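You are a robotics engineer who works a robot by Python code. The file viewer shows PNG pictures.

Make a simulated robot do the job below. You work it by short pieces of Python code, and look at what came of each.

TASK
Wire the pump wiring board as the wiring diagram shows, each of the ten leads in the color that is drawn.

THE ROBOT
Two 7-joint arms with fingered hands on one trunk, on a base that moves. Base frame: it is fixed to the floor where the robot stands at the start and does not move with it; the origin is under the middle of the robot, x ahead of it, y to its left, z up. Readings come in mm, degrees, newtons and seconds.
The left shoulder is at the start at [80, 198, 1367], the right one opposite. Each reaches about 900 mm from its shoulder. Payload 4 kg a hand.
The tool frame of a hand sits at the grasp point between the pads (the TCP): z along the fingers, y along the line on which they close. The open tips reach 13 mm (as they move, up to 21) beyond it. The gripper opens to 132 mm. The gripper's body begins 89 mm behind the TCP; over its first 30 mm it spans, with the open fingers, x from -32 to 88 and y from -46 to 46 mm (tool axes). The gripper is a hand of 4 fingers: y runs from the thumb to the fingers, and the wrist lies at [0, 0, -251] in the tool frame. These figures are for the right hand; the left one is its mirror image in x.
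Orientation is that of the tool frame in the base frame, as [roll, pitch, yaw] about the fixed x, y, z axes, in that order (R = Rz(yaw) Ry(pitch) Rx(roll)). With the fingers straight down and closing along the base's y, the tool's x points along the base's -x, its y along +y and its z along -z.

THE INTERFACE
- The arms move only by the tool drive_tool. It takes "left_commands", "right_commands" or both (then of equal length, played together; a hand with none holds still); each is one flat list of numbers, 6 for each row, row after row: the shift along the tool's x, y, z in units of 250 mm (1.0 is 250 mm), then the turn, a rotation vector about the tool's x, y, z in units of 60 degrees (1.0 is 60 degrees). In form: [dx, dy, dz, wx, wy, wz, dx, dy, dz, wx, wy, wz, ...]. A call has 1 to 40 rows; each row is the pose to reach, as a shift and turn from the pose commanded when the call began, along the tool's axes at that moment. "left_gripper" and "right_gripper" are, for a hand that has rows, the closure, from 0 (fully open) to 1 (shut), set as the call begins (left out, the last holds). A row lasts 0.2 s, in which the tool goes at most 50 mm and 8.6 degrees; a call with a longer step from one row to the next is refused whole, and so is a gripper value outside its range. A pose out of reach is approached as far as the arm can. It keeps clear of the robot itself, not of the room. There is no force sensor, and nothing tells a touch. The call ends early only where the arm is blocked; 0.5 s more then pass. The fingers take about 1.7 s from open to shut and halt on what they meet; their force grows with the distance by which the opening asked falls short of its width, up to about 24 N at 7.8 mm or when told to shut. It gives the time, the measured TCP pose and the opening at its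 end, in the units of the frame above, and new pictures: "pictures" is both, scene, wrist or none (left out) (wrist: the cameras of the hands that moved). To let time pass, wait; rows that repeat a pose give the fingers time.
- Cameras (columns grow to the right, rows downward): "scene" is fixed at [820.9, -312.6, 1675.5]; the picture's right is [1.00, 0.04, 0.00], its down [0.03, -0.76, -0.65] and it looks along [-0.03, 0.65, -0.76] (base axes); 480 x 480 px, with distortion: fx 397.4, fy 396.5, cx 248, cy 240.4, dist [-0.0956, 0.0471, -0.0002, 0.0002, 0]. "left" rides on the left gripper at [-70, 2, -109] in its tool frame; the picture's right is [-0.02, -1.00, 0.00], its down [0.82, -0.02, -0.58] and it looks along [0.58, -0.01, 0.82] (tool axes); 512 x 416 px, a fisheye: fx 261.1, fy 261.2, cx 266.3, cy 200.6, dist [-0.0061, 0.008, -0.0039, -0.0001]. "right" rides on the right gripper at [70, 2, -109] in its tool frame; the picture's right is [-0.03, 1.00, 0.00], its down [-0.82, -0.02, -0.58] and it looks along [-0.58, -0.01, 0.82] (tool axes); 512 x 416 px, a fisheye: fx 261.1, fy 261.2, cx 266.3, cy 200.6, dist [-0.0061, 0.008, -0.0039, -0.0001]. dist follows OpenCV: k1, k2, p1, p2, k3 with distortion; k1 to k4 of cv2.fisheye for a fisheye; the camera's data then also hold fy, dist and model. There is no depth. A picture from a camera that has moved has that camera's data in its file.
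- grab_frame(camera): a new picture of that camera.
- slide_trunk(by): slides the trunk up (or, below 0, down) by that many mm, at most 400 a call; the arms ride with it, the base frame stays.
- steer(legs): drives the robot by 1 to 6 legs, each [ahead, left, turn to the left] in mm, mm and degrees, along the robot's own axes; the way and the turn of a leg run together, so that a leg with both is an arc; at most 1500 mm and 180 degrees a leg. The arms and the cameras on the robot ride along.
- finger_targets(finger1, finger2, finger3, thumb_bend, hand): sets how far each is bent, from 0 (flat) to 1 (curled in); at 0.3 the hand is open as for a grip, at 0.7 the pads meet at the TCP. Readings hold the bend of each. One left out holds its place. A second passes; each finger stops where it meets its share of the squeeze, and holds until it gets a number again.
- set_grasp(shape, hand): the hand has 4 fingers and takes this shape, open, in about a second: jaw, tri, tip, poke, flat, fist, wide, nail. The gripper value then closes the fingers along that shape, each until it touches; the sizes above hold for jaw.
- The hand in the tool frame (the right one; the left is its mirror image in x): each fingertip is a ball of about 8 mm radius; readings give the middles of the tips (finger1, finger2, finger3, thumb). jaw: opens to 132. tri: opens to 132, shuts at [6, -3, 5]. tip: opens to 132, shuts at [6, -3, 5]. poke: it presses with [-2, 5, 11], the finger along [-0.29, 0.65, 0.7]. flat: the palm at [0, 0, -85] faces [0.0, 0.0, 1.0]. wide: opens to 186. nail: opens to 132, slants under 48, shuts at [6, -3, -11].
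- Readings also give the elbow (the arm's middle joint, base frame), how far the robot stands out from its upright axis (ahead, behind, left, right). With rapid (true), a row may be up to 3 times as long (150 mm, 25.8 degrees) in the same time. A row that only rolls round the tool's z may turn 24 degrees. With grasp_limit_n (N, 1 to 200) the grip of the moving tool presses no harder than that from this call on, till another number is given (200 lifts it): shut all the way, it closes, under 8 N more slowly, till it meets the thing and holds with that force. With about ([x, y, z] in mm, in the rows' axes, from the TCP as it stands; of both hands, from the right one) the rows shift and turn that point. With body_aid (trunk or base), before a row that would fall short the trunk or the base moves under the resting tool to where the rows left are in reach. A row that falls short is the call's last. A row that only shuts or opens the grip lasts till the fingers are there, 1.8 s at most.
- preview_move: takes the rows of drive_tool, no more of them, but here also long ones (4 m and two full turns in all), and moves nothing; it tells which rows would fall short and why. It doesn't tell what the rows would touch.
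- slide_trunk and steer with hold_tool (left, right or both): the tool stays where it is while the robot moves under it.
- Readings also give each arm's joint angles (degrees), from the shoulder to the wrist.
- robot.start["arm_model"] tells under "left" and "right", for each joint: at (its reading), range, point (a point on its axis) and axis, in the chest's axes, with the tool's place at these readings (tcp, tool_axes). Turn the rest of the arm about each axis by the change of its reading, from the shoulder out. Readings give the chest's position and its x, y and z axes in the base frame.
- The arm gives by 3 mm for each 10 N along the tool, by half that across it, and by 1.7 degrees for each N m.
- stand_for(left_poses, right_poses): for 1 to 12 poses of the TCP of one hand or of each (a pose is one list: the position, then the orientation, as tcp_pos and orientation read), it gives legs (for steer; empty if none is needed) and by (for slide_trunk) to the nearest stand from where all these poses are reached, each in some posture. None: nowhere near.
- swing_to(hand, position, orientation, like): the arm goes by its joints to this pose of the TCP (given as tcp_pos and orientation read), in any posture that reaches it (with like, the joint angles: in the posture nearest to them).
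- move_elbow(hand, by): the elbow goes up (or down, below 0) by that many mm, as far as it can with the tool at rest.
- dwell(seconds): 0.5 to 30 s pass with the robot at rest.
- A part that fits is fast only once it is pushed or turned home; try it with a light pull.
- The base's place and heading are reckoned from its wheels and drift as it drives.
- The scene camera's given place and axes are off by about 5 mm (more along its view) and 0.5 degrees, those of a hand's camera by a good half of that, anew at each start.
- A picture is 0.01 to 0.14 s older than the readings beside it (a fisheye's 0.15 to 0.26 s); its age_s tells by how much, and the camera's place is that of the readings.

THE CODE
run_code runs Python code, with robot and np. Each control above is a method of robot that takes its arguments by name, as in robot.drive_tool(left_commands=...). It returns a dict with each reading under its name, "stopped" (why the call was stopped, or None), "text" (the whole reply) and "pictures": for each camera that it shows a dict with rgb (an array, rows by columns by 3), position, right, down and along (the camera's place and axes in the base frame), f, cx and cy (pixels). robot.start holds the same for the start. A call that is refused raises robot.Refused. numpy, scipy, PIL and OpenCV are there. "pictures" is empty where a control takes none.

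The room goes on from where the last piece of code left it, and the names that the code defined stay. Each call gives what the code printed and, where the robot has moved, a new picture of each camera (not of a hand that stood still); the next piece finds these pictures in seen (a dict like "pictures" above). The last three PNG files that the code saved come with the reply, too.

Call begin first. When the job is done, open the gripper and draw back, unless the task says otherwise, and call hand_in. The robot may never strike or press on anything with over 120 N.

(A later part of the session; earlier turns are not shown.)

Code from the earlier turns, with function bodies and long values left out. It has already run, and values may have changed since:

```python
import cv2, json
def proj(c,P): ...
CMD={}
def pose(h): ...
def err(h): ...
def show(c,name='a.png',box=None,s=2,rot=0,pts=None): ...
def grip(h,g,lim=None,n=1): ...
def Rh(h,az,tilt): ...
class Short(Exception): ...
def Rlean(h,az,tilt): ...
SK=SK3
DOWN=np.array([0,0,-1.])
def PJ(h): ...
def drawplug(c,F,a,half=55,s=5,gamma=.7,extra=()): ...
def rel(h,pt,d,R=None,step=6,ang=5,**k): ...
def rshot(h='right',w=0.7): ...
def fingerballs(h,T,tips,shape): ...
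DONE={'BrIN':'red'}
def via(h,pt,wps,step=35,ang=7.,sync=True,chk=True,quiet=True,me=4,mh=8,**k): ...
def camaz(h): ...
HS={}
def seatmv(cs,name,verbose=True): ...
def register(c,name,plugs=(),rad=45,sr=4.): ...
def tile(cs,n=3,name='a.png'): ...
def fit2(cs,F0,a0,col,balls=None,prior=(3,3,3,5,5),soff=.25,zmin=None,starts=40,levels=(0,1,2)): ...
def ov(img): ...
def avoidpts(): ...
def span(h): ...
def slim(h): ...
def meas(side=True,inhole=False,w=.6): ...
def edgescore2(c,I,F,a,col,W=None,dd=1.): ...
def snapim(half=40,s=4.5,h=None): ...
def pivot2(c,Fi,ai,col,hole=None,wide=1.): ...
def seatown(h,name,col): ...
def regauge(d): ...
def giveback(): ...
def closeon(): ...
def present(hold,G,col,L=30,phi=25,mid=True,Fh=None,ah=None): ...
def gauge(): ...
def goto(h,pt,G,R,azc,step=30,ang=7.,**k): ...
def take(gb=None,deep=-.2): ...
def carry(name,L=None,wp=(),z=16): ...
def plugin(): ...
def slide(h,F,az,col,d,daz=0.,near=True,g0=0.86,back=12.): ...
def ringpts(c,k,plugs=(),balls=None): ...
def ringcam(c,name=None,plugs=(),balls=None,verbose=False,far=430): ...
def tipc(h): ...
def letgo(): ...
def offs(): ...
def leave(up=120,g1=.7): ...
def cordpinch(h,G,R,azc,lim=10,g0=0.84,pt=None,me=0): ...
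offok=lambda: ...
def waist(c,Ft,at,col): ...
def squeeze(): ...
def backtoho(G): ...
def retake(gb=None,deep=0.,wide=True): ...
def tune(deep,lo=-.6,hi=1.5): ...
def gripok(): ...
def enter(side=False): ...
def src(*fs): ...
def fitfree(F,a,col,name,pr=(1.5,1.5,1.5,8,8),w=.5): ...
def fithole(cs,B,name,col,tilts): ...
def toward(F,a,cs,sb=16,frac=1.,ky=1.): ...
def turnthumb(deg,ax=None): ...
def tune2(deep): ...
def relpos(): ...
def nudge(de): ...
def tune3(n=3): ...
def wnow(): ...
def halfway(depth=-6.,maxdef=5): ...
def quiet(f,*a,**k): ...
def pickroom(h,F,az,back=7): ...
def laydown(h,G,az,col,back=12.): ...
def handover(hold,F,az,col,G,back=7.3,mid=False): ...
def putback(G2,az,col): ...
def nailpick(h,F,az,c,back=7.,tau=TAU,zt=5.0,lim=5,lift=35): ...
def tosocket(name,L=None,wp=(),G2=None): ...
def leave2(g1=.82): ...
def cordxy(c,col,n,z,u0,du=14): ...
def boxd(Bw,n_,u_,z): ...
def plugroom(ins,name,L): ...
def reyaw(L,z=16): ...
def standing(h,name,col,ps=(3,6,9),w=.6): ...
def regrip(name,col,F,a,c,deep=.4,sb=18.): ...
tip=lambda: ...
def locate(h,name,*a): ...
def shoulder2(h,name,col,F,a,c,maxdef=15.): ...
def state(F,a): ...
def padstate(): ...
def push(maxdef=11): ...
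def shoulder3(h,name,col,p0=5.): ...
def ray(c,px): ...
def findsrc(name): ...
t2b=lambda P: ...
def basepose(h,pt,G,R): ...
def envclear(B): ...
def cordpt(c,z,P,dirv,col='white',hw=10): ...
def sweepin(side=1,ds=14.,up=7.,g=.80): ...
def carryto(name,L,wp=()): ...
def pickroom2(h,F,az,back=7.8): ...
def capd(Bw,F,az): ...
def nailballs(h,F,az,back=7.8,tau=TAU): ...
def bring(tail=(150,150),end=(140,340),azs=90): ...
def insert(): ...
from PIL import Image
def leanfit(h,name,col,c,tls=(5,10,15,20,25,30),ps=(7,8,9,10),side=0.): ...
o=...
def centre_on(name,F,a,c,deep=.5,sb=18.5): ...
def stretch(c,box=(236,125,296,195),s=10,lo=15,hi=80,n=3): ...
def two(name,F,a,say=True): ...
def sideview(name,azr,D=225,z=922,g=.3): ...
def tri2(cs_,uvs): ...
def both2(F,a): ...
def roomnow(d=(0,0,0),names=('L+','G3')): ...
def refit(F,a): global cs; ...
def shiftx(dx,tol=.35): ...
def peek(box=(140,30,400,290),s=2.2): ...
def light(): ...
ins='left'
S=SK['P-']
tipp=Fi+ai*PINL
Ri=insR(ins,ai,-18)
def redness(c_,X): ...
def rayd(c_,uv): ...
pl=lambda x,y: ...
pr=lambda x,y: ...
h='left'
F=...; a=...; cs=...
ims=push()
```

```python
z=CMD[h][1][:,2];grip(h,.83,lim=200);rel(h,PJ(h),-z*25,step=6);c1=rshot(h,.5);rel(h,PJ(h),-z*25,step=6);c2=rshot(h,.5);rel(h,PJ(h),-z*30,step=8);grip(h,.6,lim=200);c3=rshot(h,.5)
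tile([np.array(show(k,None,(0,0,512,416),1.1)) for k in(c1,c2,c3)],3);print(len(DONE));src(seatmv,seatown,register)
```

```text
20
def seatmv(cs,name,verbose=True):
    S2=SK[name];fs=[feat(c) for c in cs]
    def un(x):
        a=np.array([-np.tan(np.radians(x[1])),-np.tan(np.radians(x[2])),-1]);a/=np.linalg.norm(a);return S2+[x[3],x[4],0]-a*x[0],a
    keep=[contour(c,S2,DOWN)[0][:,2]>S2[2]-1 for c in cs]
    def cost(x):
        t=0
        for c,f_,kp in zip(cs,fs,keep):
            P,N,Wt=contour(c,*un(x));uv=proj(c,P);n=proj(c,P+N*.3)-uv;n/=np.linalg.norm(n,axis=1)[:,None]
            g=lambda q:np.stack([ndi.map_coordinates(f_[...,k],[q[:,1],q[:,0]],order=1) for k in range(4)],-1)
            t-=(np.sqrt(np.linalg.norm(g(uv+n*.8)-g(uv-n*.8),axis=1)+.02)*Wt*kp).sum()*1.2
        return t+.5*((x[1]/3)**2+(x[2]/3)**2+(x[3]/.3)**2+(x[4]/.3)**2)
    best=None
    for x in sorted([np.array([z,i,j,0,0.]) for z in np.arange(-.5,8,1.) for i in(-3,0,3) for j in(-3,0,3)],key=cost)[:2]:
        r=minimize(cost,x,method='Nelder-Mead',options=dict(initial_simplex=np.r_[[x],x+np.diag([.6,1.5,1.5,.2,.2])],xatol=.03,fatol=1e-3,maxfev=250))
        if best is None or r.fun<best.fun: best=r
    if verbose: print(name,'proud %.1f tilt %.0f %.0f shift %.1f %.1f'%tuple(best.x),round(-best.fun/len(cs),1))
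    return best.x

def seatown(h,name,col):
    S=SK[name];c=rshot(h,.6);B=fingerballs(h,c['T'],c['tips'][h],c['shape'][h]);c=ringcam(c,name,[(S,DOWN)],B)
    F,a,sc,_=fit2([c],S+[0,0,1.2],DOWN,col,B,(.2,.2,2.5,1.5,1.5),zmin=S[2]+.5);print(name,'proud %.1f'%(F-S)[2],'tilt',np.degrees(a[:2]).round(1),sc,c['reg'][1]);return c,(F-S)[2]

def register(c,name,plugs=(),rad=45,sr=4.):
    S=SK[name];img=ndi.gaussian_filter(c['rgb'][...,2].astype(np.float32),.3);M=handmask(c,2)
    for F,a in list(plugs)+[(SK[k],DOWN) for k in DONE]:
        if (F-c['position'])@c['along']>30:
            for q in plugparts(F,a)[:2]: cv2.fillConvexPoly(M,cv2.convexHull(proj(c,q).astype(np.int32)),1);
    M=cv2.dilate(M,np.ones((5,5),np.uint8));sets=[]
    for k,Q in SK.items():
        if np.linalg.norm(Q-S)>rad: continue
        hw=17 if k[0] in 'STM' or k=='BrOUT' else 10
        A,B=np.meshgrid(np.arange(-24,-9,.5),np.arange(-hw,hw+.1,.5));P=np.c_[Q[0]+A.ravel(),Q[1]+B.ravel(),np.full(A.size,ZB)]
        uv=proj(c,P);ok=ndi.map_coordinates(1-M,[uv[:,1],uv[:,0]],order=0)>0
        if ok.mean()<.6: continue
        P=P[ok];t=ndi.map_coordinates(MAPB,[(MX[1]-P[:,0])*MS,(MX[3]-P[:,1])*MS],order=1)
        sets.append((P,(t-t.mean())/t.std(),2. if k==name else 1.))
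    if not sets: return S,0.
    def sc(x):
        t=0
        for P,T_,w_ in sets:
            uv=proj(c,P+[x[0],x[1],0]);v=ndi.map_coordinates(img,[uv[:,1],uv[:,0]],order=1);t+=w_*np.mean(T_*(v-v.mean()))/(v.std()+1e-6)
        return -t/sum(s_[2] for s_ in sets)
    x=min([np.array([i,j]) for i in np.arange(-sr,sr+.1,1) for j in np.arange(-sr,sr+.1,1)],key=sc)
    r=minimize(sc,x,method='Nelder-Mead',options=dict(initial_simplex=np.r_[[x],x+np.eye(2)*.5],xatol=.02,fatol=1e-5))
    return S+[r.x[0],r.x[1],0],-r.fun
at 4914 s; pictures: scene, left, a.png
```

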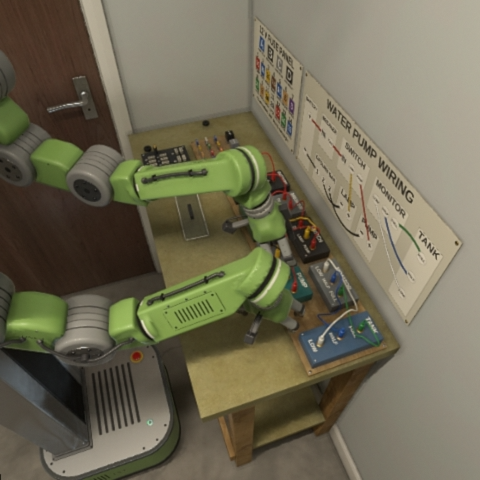

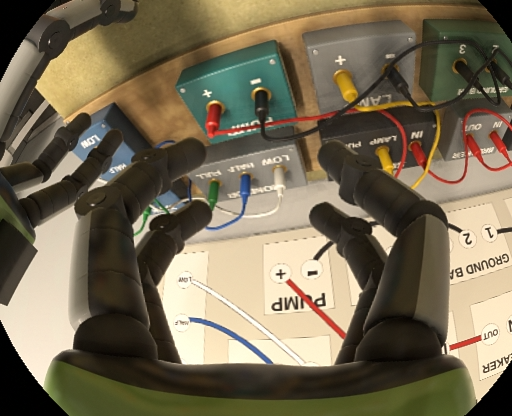

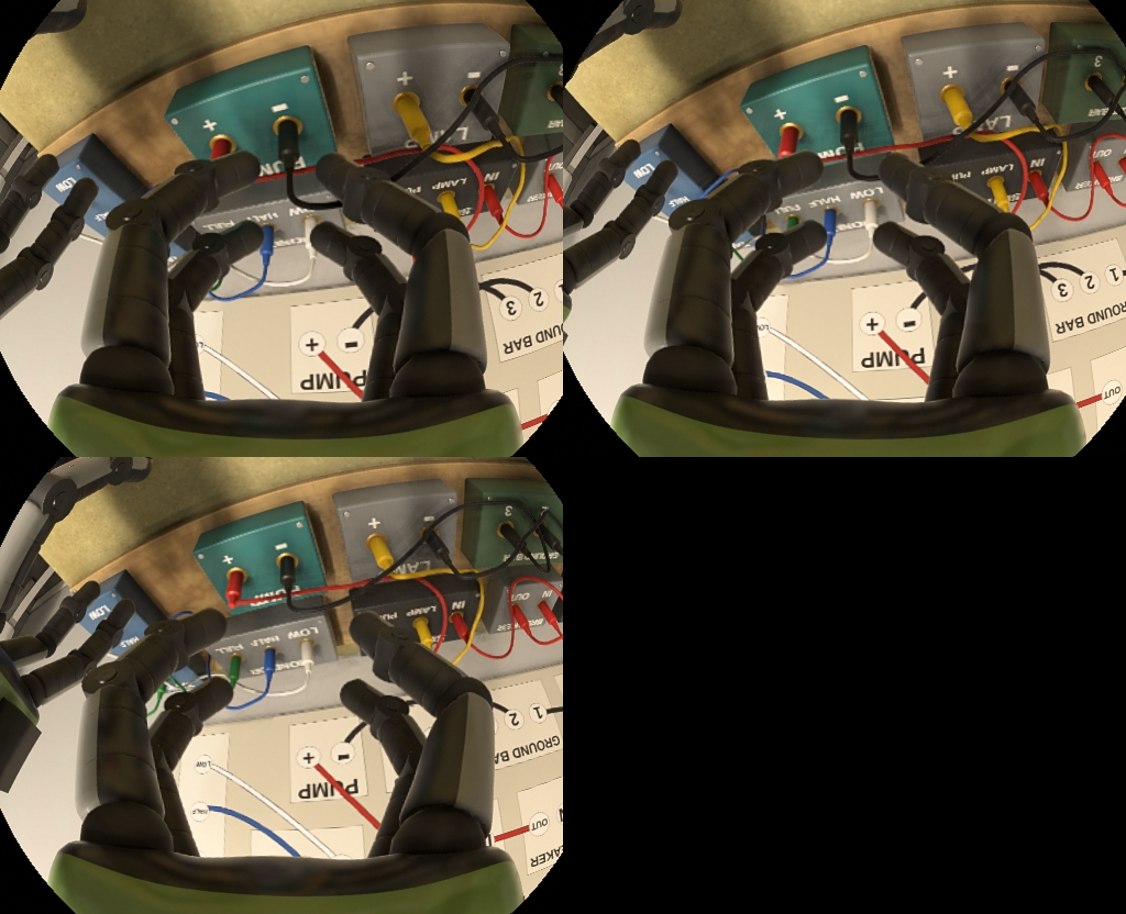

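```python
rel('right',np.zeros(3),[-10,-10,70],step=15);goto('right',PJ('right'),np.array([200,-20,1075.]),Rh('right',200,-20),200)
rel('left',PJ('left'),[-50,20,20],step=15);grip('left',.15,lim=200)
VIEWS=[]
def lowview(h,P,az,tilt=20):
    R=Rlean(h,az+180,tilt);P=np.array(P,float);P0=pose(h)[0]
    if np.linalg.norm((P0-P)[:2])>60 and (P0[2]<965 and max(P0[0],P[0])>215 or abs(((camaz(h)-az)+180)%360-180)>30): 
        via(h,np.zeros(3),[(np.r_[P0[:2],max(P0[2],1000)],None)],step=20);goto(h,np.zeros(3),np.r_[P[:2],1000],R,az)
    via(h,np.zeros(3),[(P,R)],step=20);c=rshot(h,.7);VIEWS.append(c);return c
def proudall(c,far=330,show_=True):
    h=c['hand'];B=fingerballs(h,c['T'],c['tips'][h],c['shape'][h]);out={};ims=[]
    for k,S in SK.items():
        v=S-c['position'];d=np.linalg.norm(v);uv=proj(c,(S+[0,0,12])[None])[0]
        if d>far or v@c['along']<.55*d or not(30<uv[0]<482 and 25<uv[1]<330): continue
        u_=v/d;t=(B[:,:3]-c['position'])@u_;off=np.linalg.norm(B[:,:3]-c['position']-t[:,None]*u_,axis=1)-B[:,3]
        v2=S+[0,0,24]-c['position'];u2=v2/np.linalg.norm(v2);t2=(B[:,:3]-c['position'])@u2;off2=np.linalg.norm(B[:,:3]-c['position']-t2[:,None]*u2,axis=1)-B[:,3]
        if min(off[t>30].min(),off2[t2>30].min())<3: continue
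        c2=ringcam(dict(c),k,[(SK[j],DOWN) for j in DONE],B)
        F,a,sc,_=fit2([c2],S+[0,0,.8],DOWN,DONE[k],B,(.15,.15,2.5,1.,1.),zmin=S[2]+.5);out[k]=round(float((F-S)[2]),1)
        im=drawplug(c2,S,DOWN,half=int(26*200/d),s=4.4*d/200);im=np.array(Image.fromarray(im).resize((230,230)));cv2.putText(im,'%s %.1f'%(k,out[k]),(4,16),0,.55,(255,255,255),1);ims.append(im)
        PRD.setdefault(k,[]).append((out[k],int(d),round(float(sc[0]),2)))
    print(out);return ims
PRD={}
ims=[]
for u_ in(250,350):
    c=lowview('left',(207,u_,912),180);ims+=proudall(c)
tile(ims,6)
```

```text
{'SwP': 0.8, 'MLOW': 1.9, 'MHALF': 4.5, 'L+': 1.5, 'P-': -0.3, 'P+': 0.3}
{'SwIN': -5.0, 'SwL': 0.9, 'SwP': 0.2, 'G3': 0.6, 'L-': -0.2, 'L+': 0.0}
at 4924 s; pictures: scene, right, left, a.png
```

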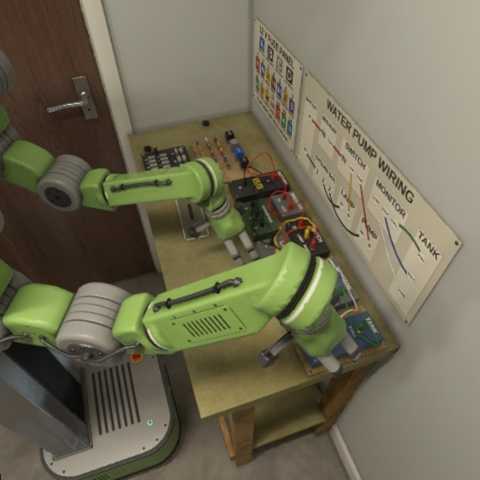

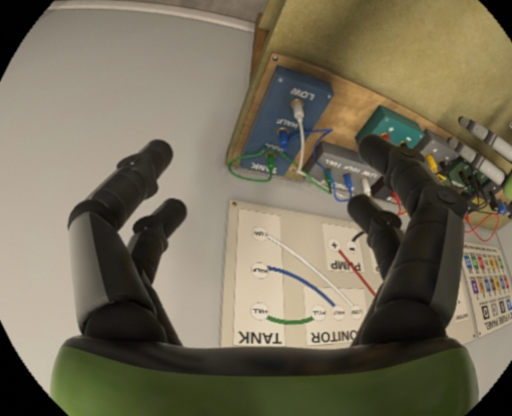

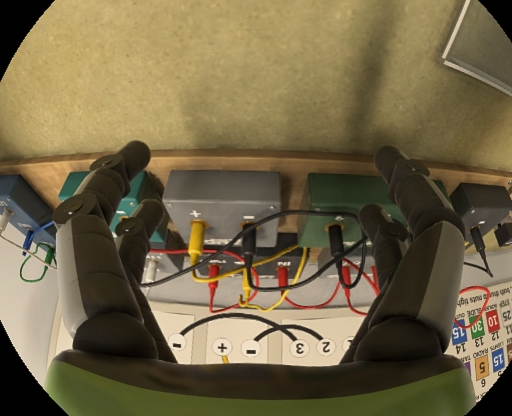

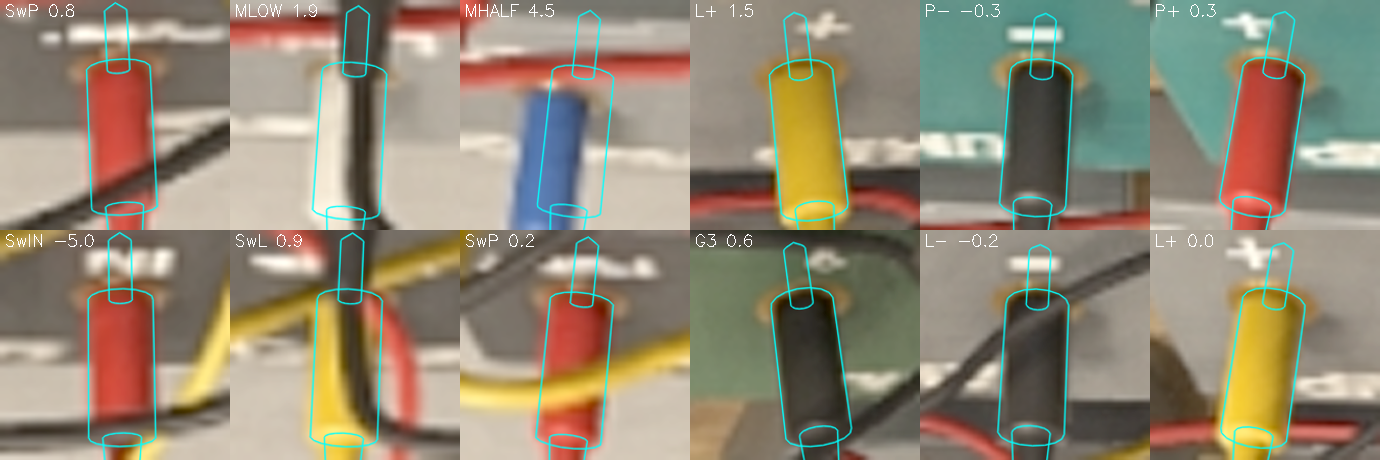

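```python
ims=[]
for u_ in(440,520,575):
    c=lowview('left',(207,u_,915),180);ims+=proudall(c)
tile(ims,6)
```

```text
{'BrIN': 0.3, 'BrOUT': 0.8, 'SwIN': -0.1, 'G1': 0.4, 'G2': 0.0, 'G3': -2.8}
{'B+': -3.2, 'B-': -0.4, 'BrIN': -1.6, 'BrOUT': 0.2, 'G1': 0.7, 'G2': 0.6}
{'B+': 2.8, 'B-': -0.6, 'BrIN': -2.8}
at 4930 s; pictures: scene, left, a.png
```

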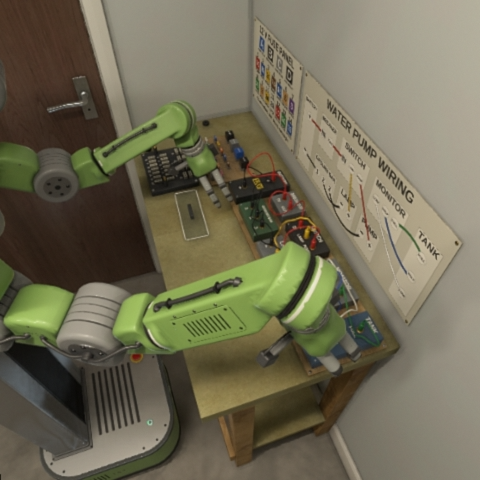

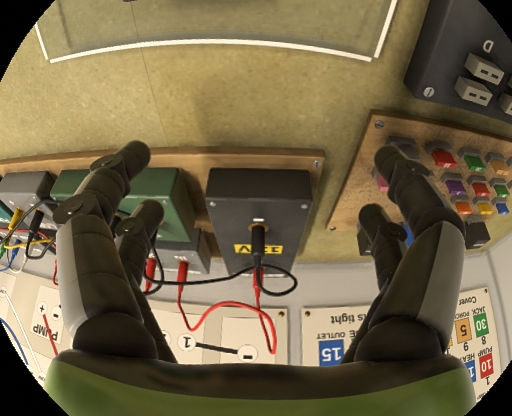

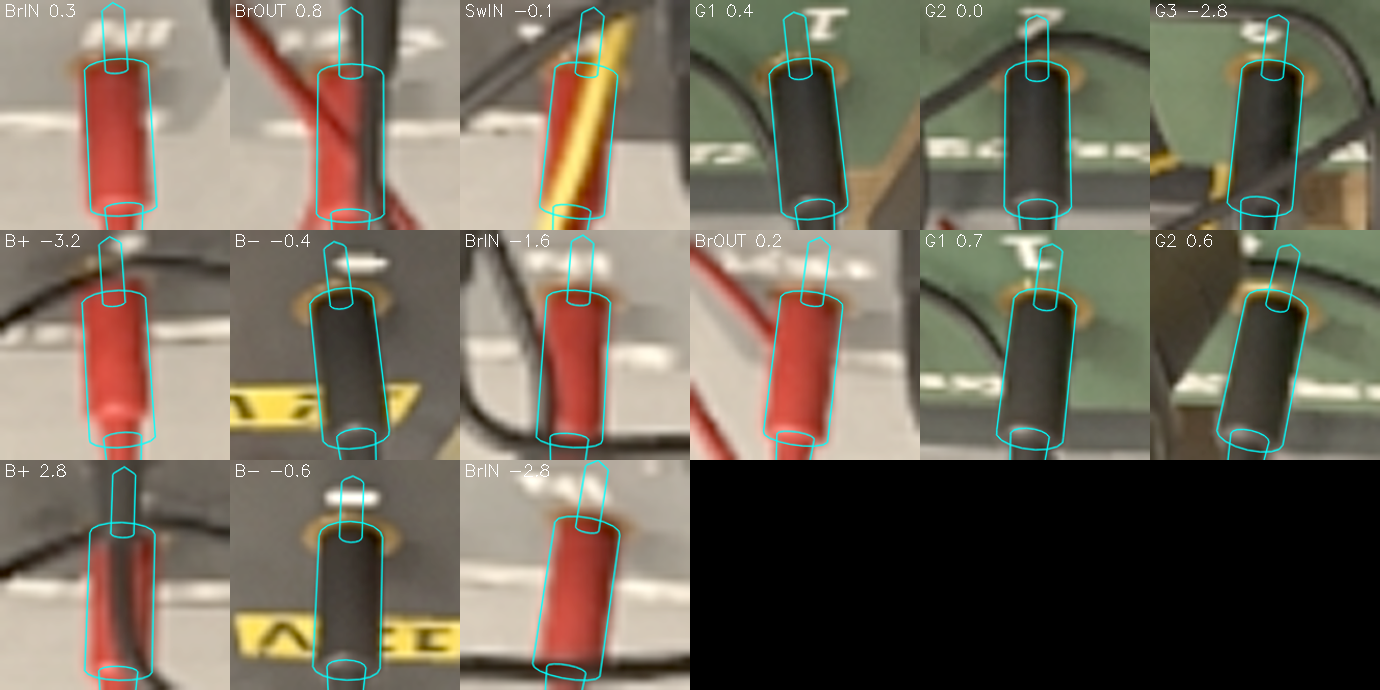

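```python
def crop(c,k,half=30,s=8):
    uv=proj(c,(SK[k]+[0,0,10])[None])[0];x,y=int(uv[0]),int(uv[1]);return np.array(show(c,None,(x-half,y-half,x+half,y+half),s))
ims=[]
c=lowview('left',(305,640,950),138);ims+=[crop(c,'B+')];o=proudall(c,260)
c=lowview('left',(325,540,1005),200,tilt=5);ims+=[crop(c,'B+')];o+=proudall(c,260)
tile(ims+[np.array(Image.fromarray(i).resize((480,480))) for i in o if True][:4],3)
```

```text
Traceback (most recent call last):
  File "code486", line 4, in <module>
    c=lowview('left',(305,640,950),138);ims+=[crop(c,'B+')];o=proudall(c,260)
                                                              ~~~~~~~~^^^^^^^
  File "code484", line 19, in proudall
    im=drawplug(c2,S,DOWN,half=int(26*200/d),s=4.4*d/200);im=np.array(Image.fromarray(im).resize((230,230)));cv2.putText(im,'%s %.1f'%(k,out[k]),(4,16),0,.55,(255,255,255),1);ims.append(im)
  File "code41", line 19, in drawplug
    im=(255*(crop(c,box,s)/255.)**gamma).astype(np.uint8)
             ~~~~^^^^^^^^^
  File "code486", line 2, in crop
    uv=proj(c,(SK[k]+[0,0,10])[None])[0];x,y=int(uv[0]),int(uv[1]);return np.array(show(c,None,(x-half,y-half,x+half,y+half),s))
               ~~^^^
TypeError: unhashable type: 'numpy.ndarray'
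at 4937 s; pictures: scene, left
```

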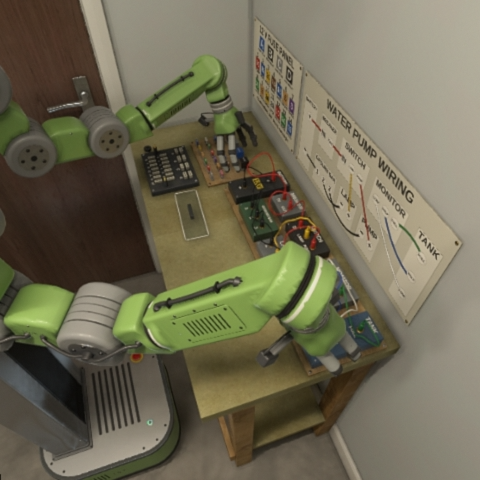

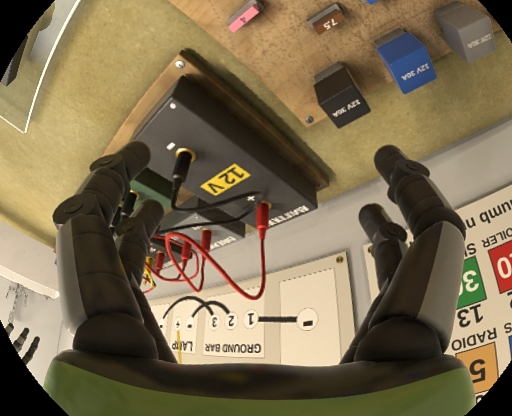

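```python
zoomk=crop
o=findsrc('crop');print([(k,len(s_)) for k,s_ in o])
s_=[s_ for k,s_ in o if 'SK[k]' not in s_][-1];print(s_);exec(s_,globals())
def zoomk(c,k,half=30,s=8):
    uv=proj(c,(SK[k]+[0,0,10])[None])[0];x,y=int(uv[0]),int(uv[1]);return np.array(show(c,None,(x-half,y-half,x+half,y+half),s))
c=VIEWS[-1];o=proudall(c,260);tile([zoomk(c,'B+',28,10)]+[np.array(Image.fromarray(i).resize((460,460))) for i in o][:2],3)
```

```text
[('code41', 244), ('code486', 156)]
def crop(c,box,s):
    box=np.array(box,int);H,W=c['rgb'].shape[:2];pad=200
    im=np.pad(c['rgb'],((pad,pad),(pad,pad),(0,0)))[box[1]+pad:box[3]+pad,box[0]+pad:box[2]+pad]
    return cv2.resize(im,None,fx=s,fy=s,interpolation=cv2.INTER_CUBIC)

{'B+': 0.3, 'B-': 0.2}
at 4937 s; pictures: a.png
```

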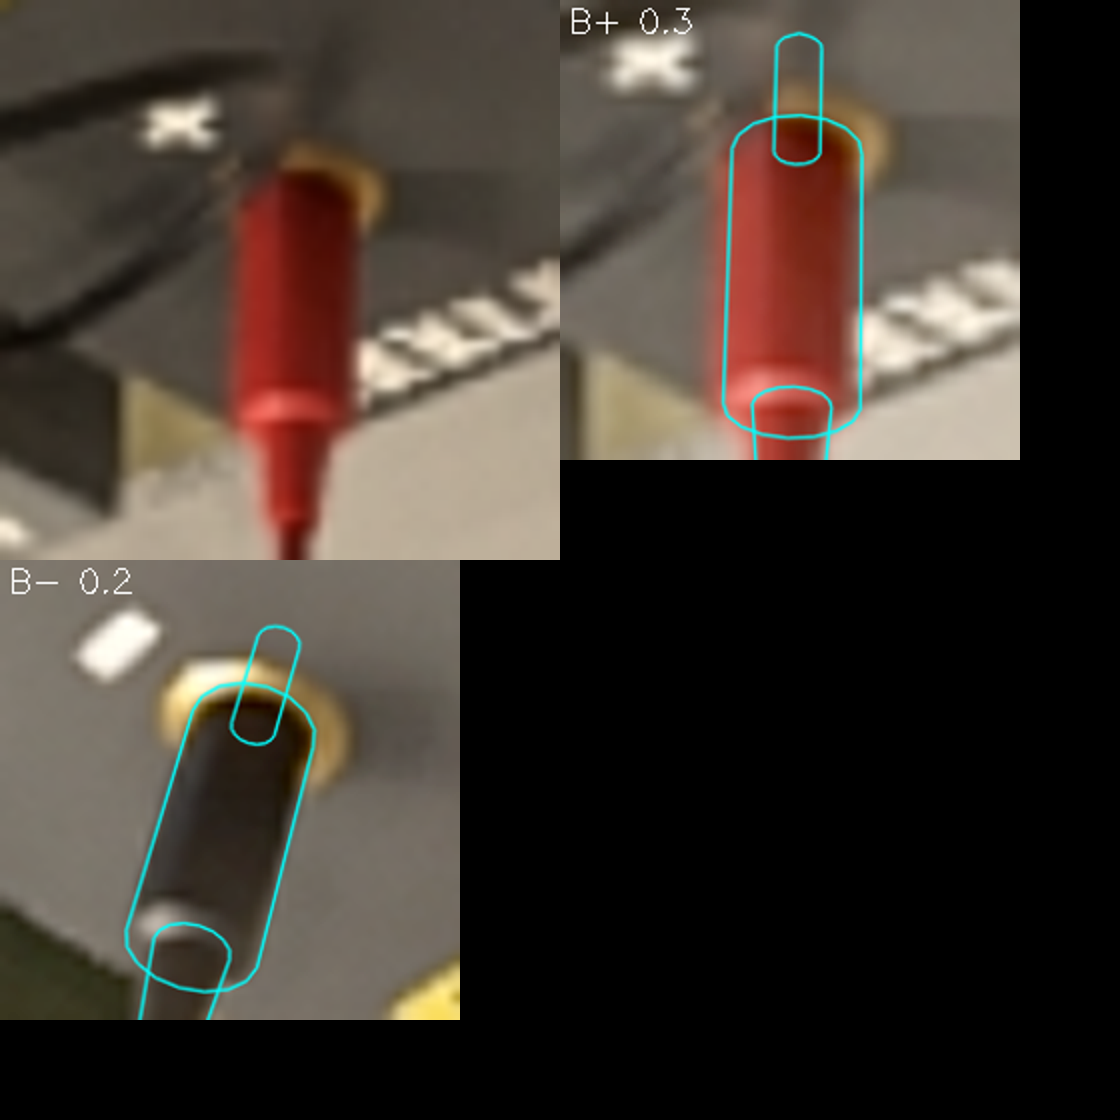

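```python
print({k:SK[k][:2].round().tolist() for k in SK if k[0] in 'MTS'})
via('left',np.zeros(3),[(np.array([230,600,1010.]),None)],step=20)
goto('right',PJ('right'),np.array([120,-130,1090.]),Rh('right',200,-20),200)
ims=[]
for P_,az_,tl in(((290,320,990),180,15),((207,205,915),180,20),((207,160,915),172,20)):
    try:
        c=lowview('left',P_,az_,tl);ims+=proudall(c)
    except Short: print('skip',P_)
tile(ims,6)
```

```text
{'SwIN': [381.0, 373.0], 'SwL': [380.0, 335.0], 'SwP': [380.0, 297.0], 'MLOW': [380.0, 224.0], 'MHALF': [379.0, 186.0], 'MFULL': [379.0, 148.0], 'TFULL': [378.0, 51.0], 'THALF': [330.0, 51.0], 'TLOW': [281.0, 52.0]}
{'BrOUT': -0.0, 'SwIN': 0.5, 'SwL': -0.1, 'SwP': 1.1, 'MLOW': 2.2, 'G1': 0.8, 'G2': -0.3, 'G3': 0.6, 'L-': 0.7, 'L+': -5.3, 'P-': -0.9, 'P+': 1.9}
{'MLOW': 0.9, 'MHALF': 1.1, 'MFULL': 1.3, 'P-': -0.3, 'P+': 0.3}
{'MHALF': 1.3, 'MFULL': 1.9, 'TFULL': 0.4, 'THALF': 2.2, 'P+': 0.2}
at 4949 s; pictures: scene, right, left, a.png
```

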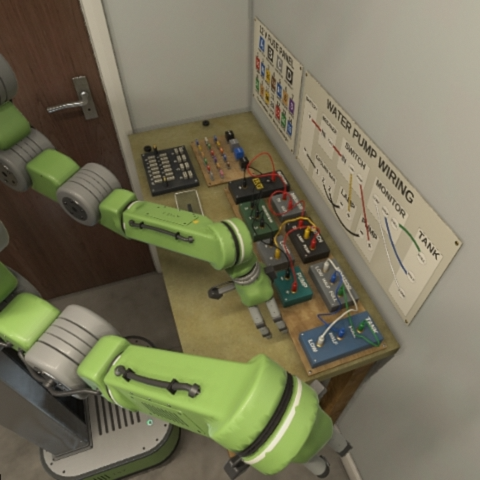

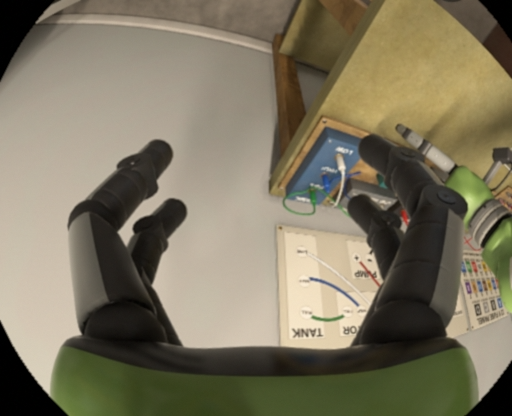

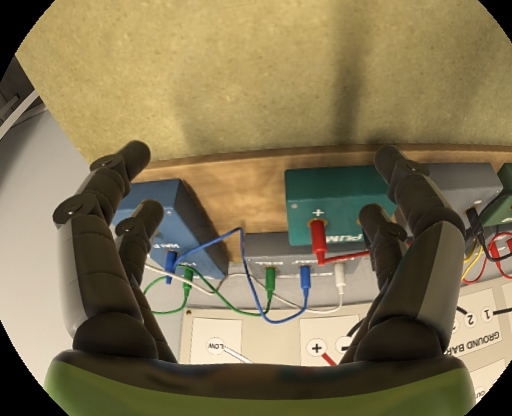

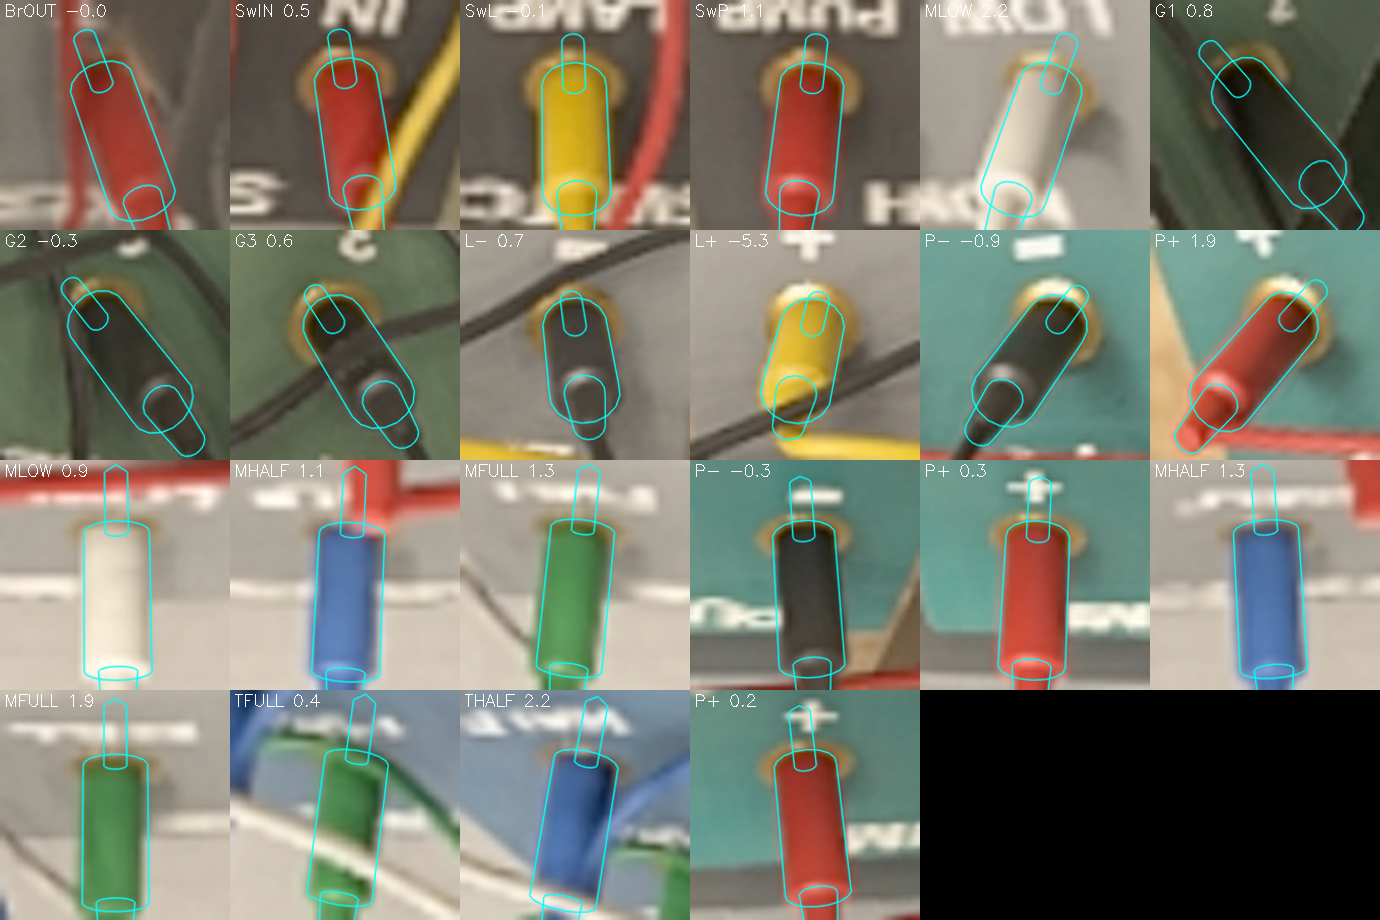

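```python
ims=[];PRD0={k:list(v) for k,v in PRD.items()}
for P_,az_,tl in(((262,185,968),180,22),((285,255,980),195,20),((250,110,960),160,22),((215,70,935),175,22)):
    try:
        c=lowview('left',P_,az_,tl);o=proudall(c,275);ims+=o
    except Short: print('skip',P_)
tile(ims[:30],6)
```

```text
{'MLOW': 1.2, 'MHALF': 0.9, 'MFULL': 1.8, 'L-': 0.1, 'P-': -0.5, 'P+': 0.6}
{'SwP': 0.6, 'MLOW': 1.7, 'MHALF': 1.6, 'L-': 0.7, 'L+': 1.8, 'P-': -1.0, 'P+': 0.3}
{'MFULL': 1.7, 'THALF': 1.4, 'TLOW': 1.9, 'P-': -0.7, 'P+': 0.1}
{'THALF': 1.9, 'TLOW': 1.0}
at 4961 s; pictures: scene, left, a.png
```

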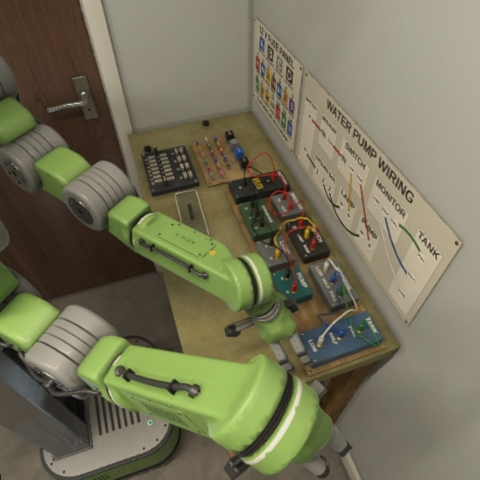

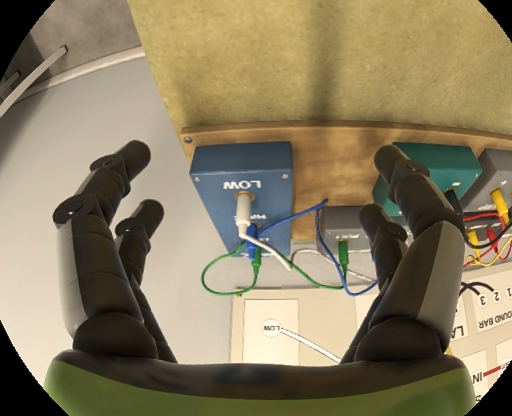

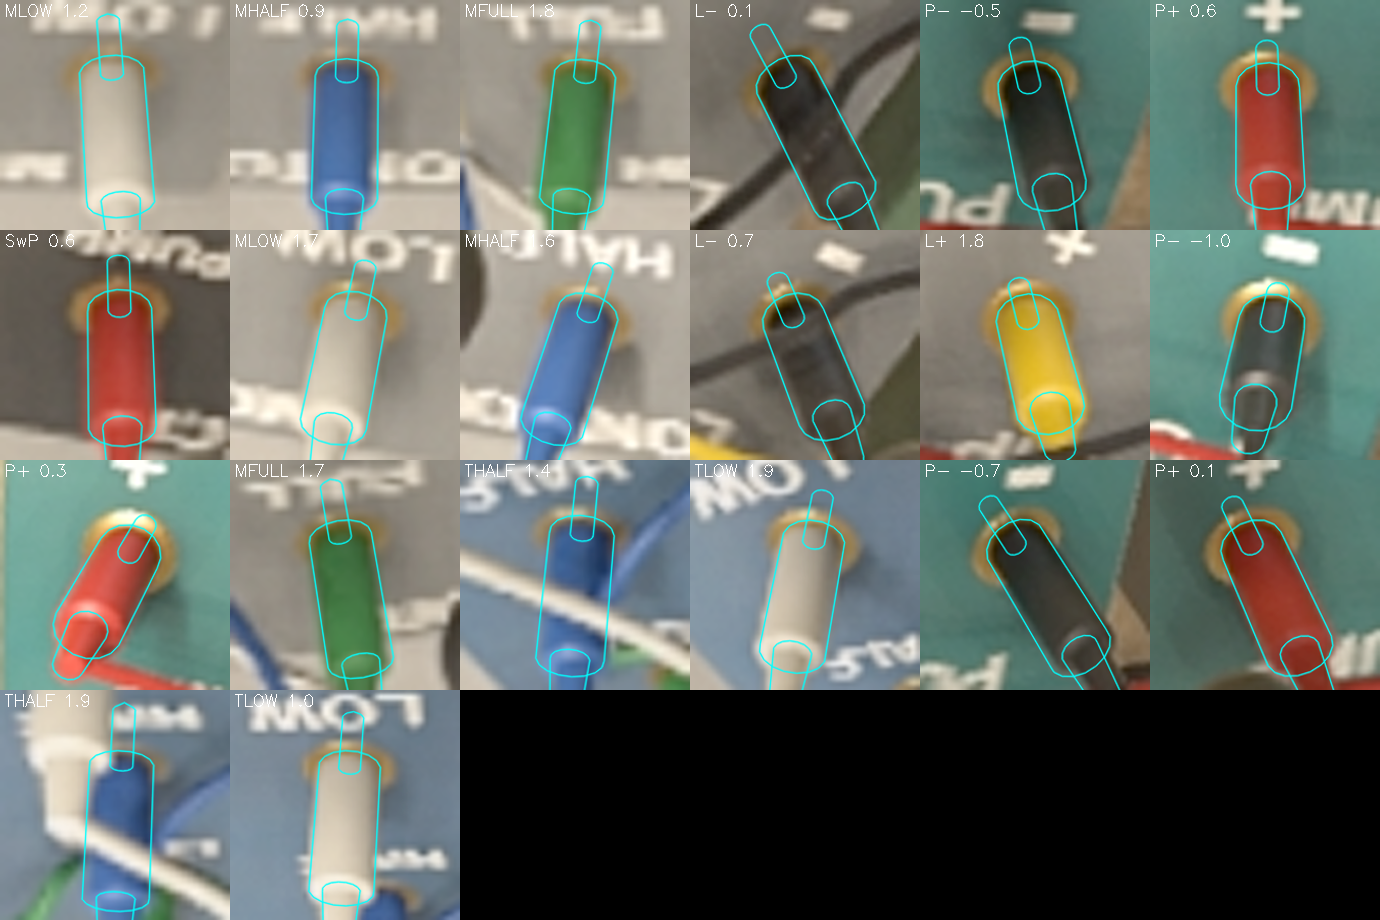

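```python
def flat(h,P,az=180,tilt=62):
    R=Rlean(h,az+180,tilt);P=np.array(P,float);P0,R0=pose(h)
    via(h,np.zeros(3),[(np.r_[P0[:2],max(P0[2],1005)],None)],step=20)
    via(h,np.zeros(3),[(np.r_[P[:2],1010],R),(P,R)],step=18,ang=6);c=rshot(h,.7);VIEWS.append(c);return c
def strip(c,ks,s=9):
    h=c['hand'];B=fingerballs(h,c['T'],c['tips'][h],c['shape'][h]);ims=[]
    rgb=np.mean([c['rgb'].astype(float)]+[rshot(h,.5)['rgb'].astype(float) for _ in range(3)],0)
    for k in ks:
        d=np.linalg.norm(SK[k]-c['position']);c2=dict(c);c2['rgb']=rgb.astype(np.uint8);uv=proj(c,(SK[k]+[0,0,14])[None])[0];r=int(26*261/d);x,y=int(round(uv[0])),int(round(uv[1]))
        im=crop(c2,(x-int(r*.6),y-r,x+int(r*.6),y+r),1);im=cv2.resize(im,(300,500),interpolation=cv2.INTER_LANCZOS4)[::-1,::-1].copy();cv2.putText(im,k,(4,18),0,.6,(255,255,255),1);ims.append(im)
    return ims
c=flat('left',(300,190,975));print(c['position'].round())
ims=strip(c,['MLOW','MHALF','MFULL','P-','P+']);Image.fromarray(np.hstack(ims)).save('a.png')
```

```text
[172. 192. 963.]
at 4967 s; pictures: scene, left, a.png
```

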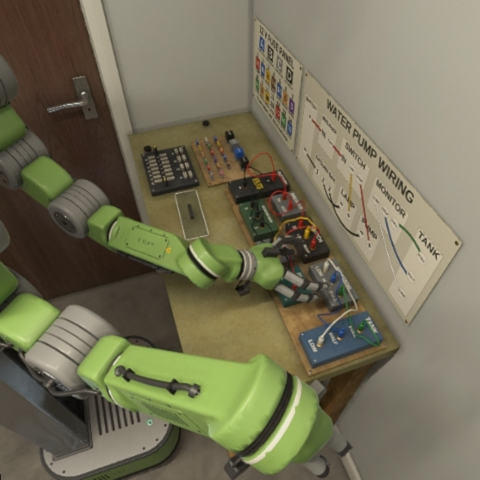

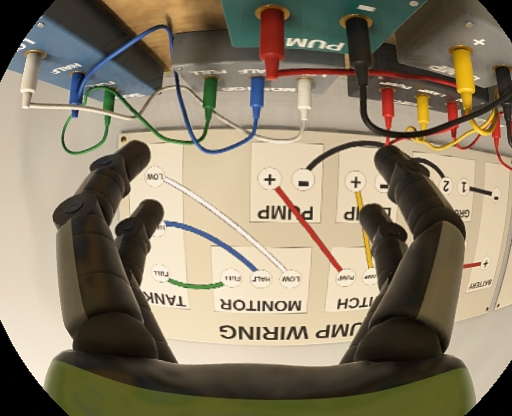

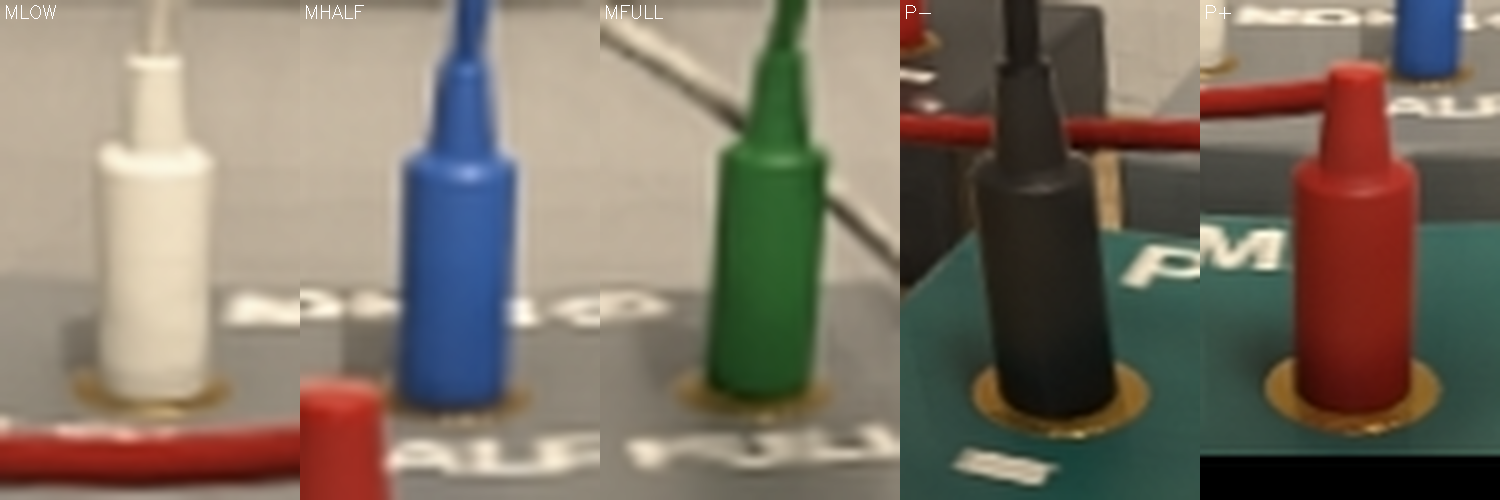

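```python
c=flat('left',(300,318,985));ims=strip(c,['SwIN','SwL','SwP','L-','L+']);Image.fromarray(np.hstack(ims)).save('a.png')
try:
    c=flat('left',(285,95,985),az=165,tilt=55);ims=strip(c,['TLOW','THALF','TFULL','MFULL','MHALF']);Image.fromarray(np.hstack(ims)).save('b.png')
except Short: print('tank view not reached')
```

```text
at 4978 s; pictures: scene, left, a.png, b.png
```

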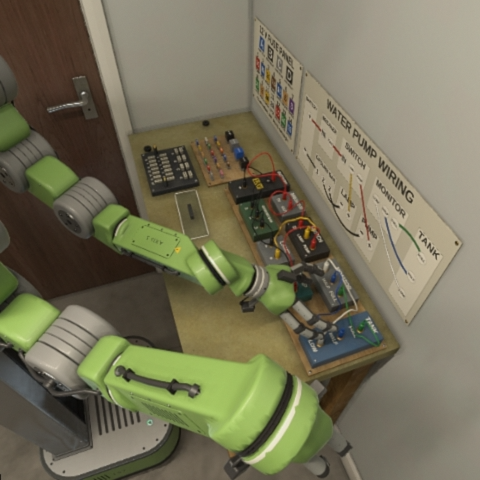

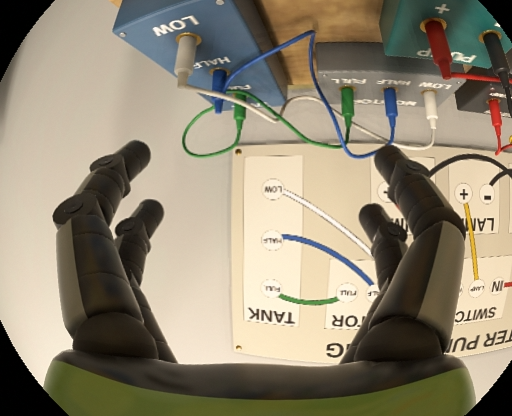

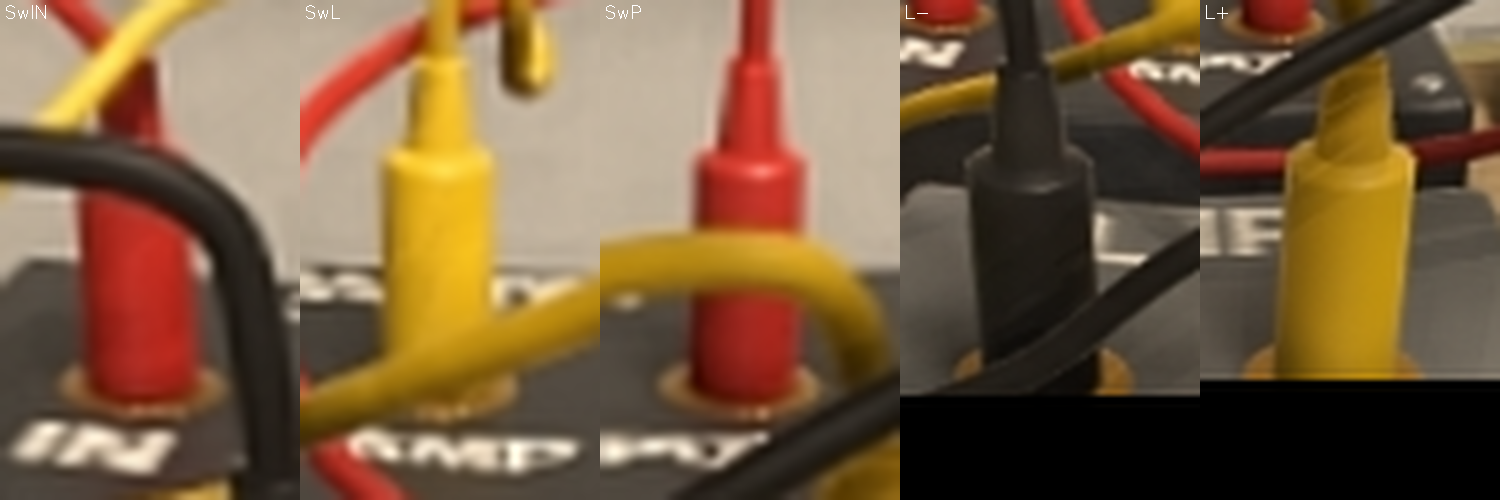

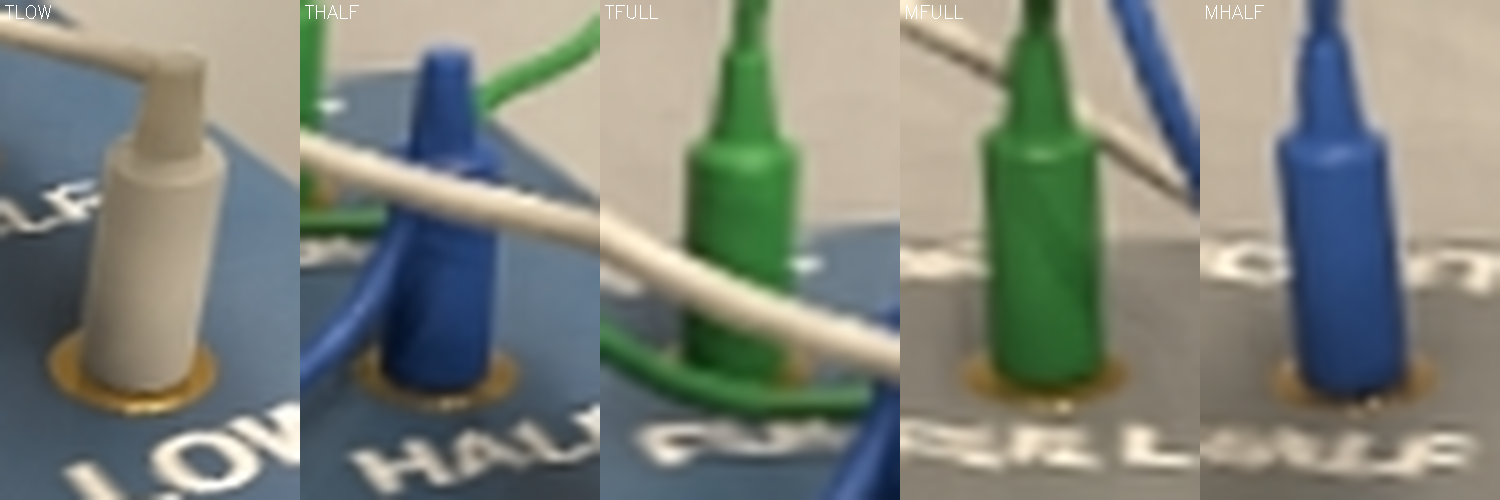

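```python
via('left',np.zeros(3),[(np.array([270,110,1030.]),None),(np.array([250,250,1060.]),Rlean('left',0,25))],step=20)
grip('left',0.0,lim=200);out=[]
for P_ in((300,200,1030),(300,440,1030)):
    via('left',np.zeros(3),[(np.array(P_,float),Rlean('left',0,-8))],step=20);c=rshot('left',.7)
    out.append(cv2.resize(c['rgb'][40:360,60:470][::-1,::-1],None,fx=2.6,fy=2.6,interpolation=cv2.INTER_LANCZOS4))
Image.fromarray(out[0]).save('a.png');Image.fromarray(out[1]).save('b.png')
```

```text
PREVIEW left 5 left hand would fall short: row 5 (row 5: the arm is stretched; short by 13.0 mm and 5.0 degrees; no clear posture reaches the last pose from here; it does with the base 100.0 mm ahead and 0.0 to the left; it does with the tool turned by [11.0, -28.0, 0.0] degrees about the base axes; with body_aid the robot looks for a place from which the rows are in reach)
Traceback (most recent call last):
  File "code492", line 4, in <module>
    via('left',np.zeros(3),[(np.array(P_,float),Rlean('left',0,-8))],step=20);c=rshot('left',.7)
    ~~~^^^^^^^^^^^^^^^^^^^^^^^^^^^^^^^^^^^^^^^^^^^^^^^^^^^^^^^^^^^^^^^^^^^^^^
  File "code61", line 27, in via
    if chk and not check(h,ps): raise Short()
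                                ^^^^^^^^^^^^^
Short
at 4982 s; pictures: scene, left
```

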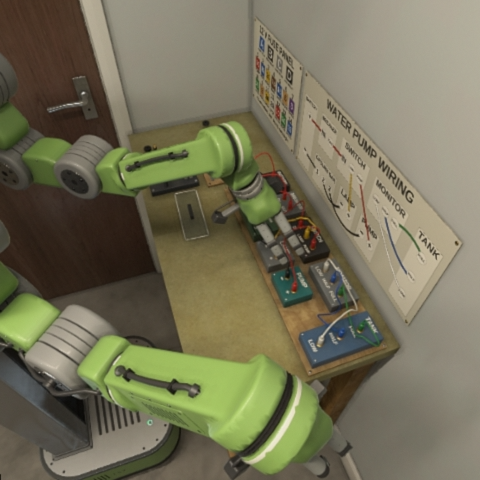

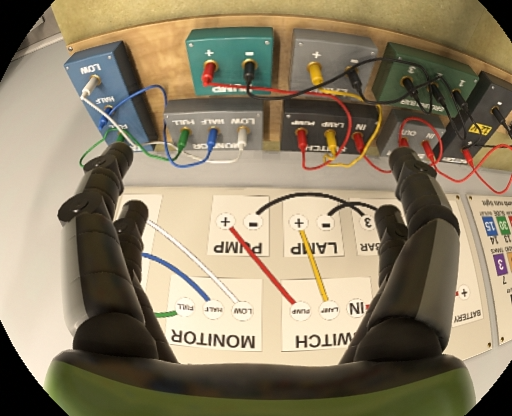

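```python
out=[]
for P_ in((255,200,1040),(255,450,1030)):
    via('left',np.zeros(3),[(np.array(P_,float),Rlean('left',0,27))],step=20);c=rshot('left',.7)
    out.append(cv2.resize(c['rgb'][10:370,50:480][::-1,::-1],None,fx=2.7,fy=2.7,interpolation=cv2.INTER_LANCZOS4))
Image.fromarray(out[0]).save('a.png');Image.fromarray(out[1]).save('b.png')
```

```text
at 4987 s; pictures: scene, left, a.png, b.png
```

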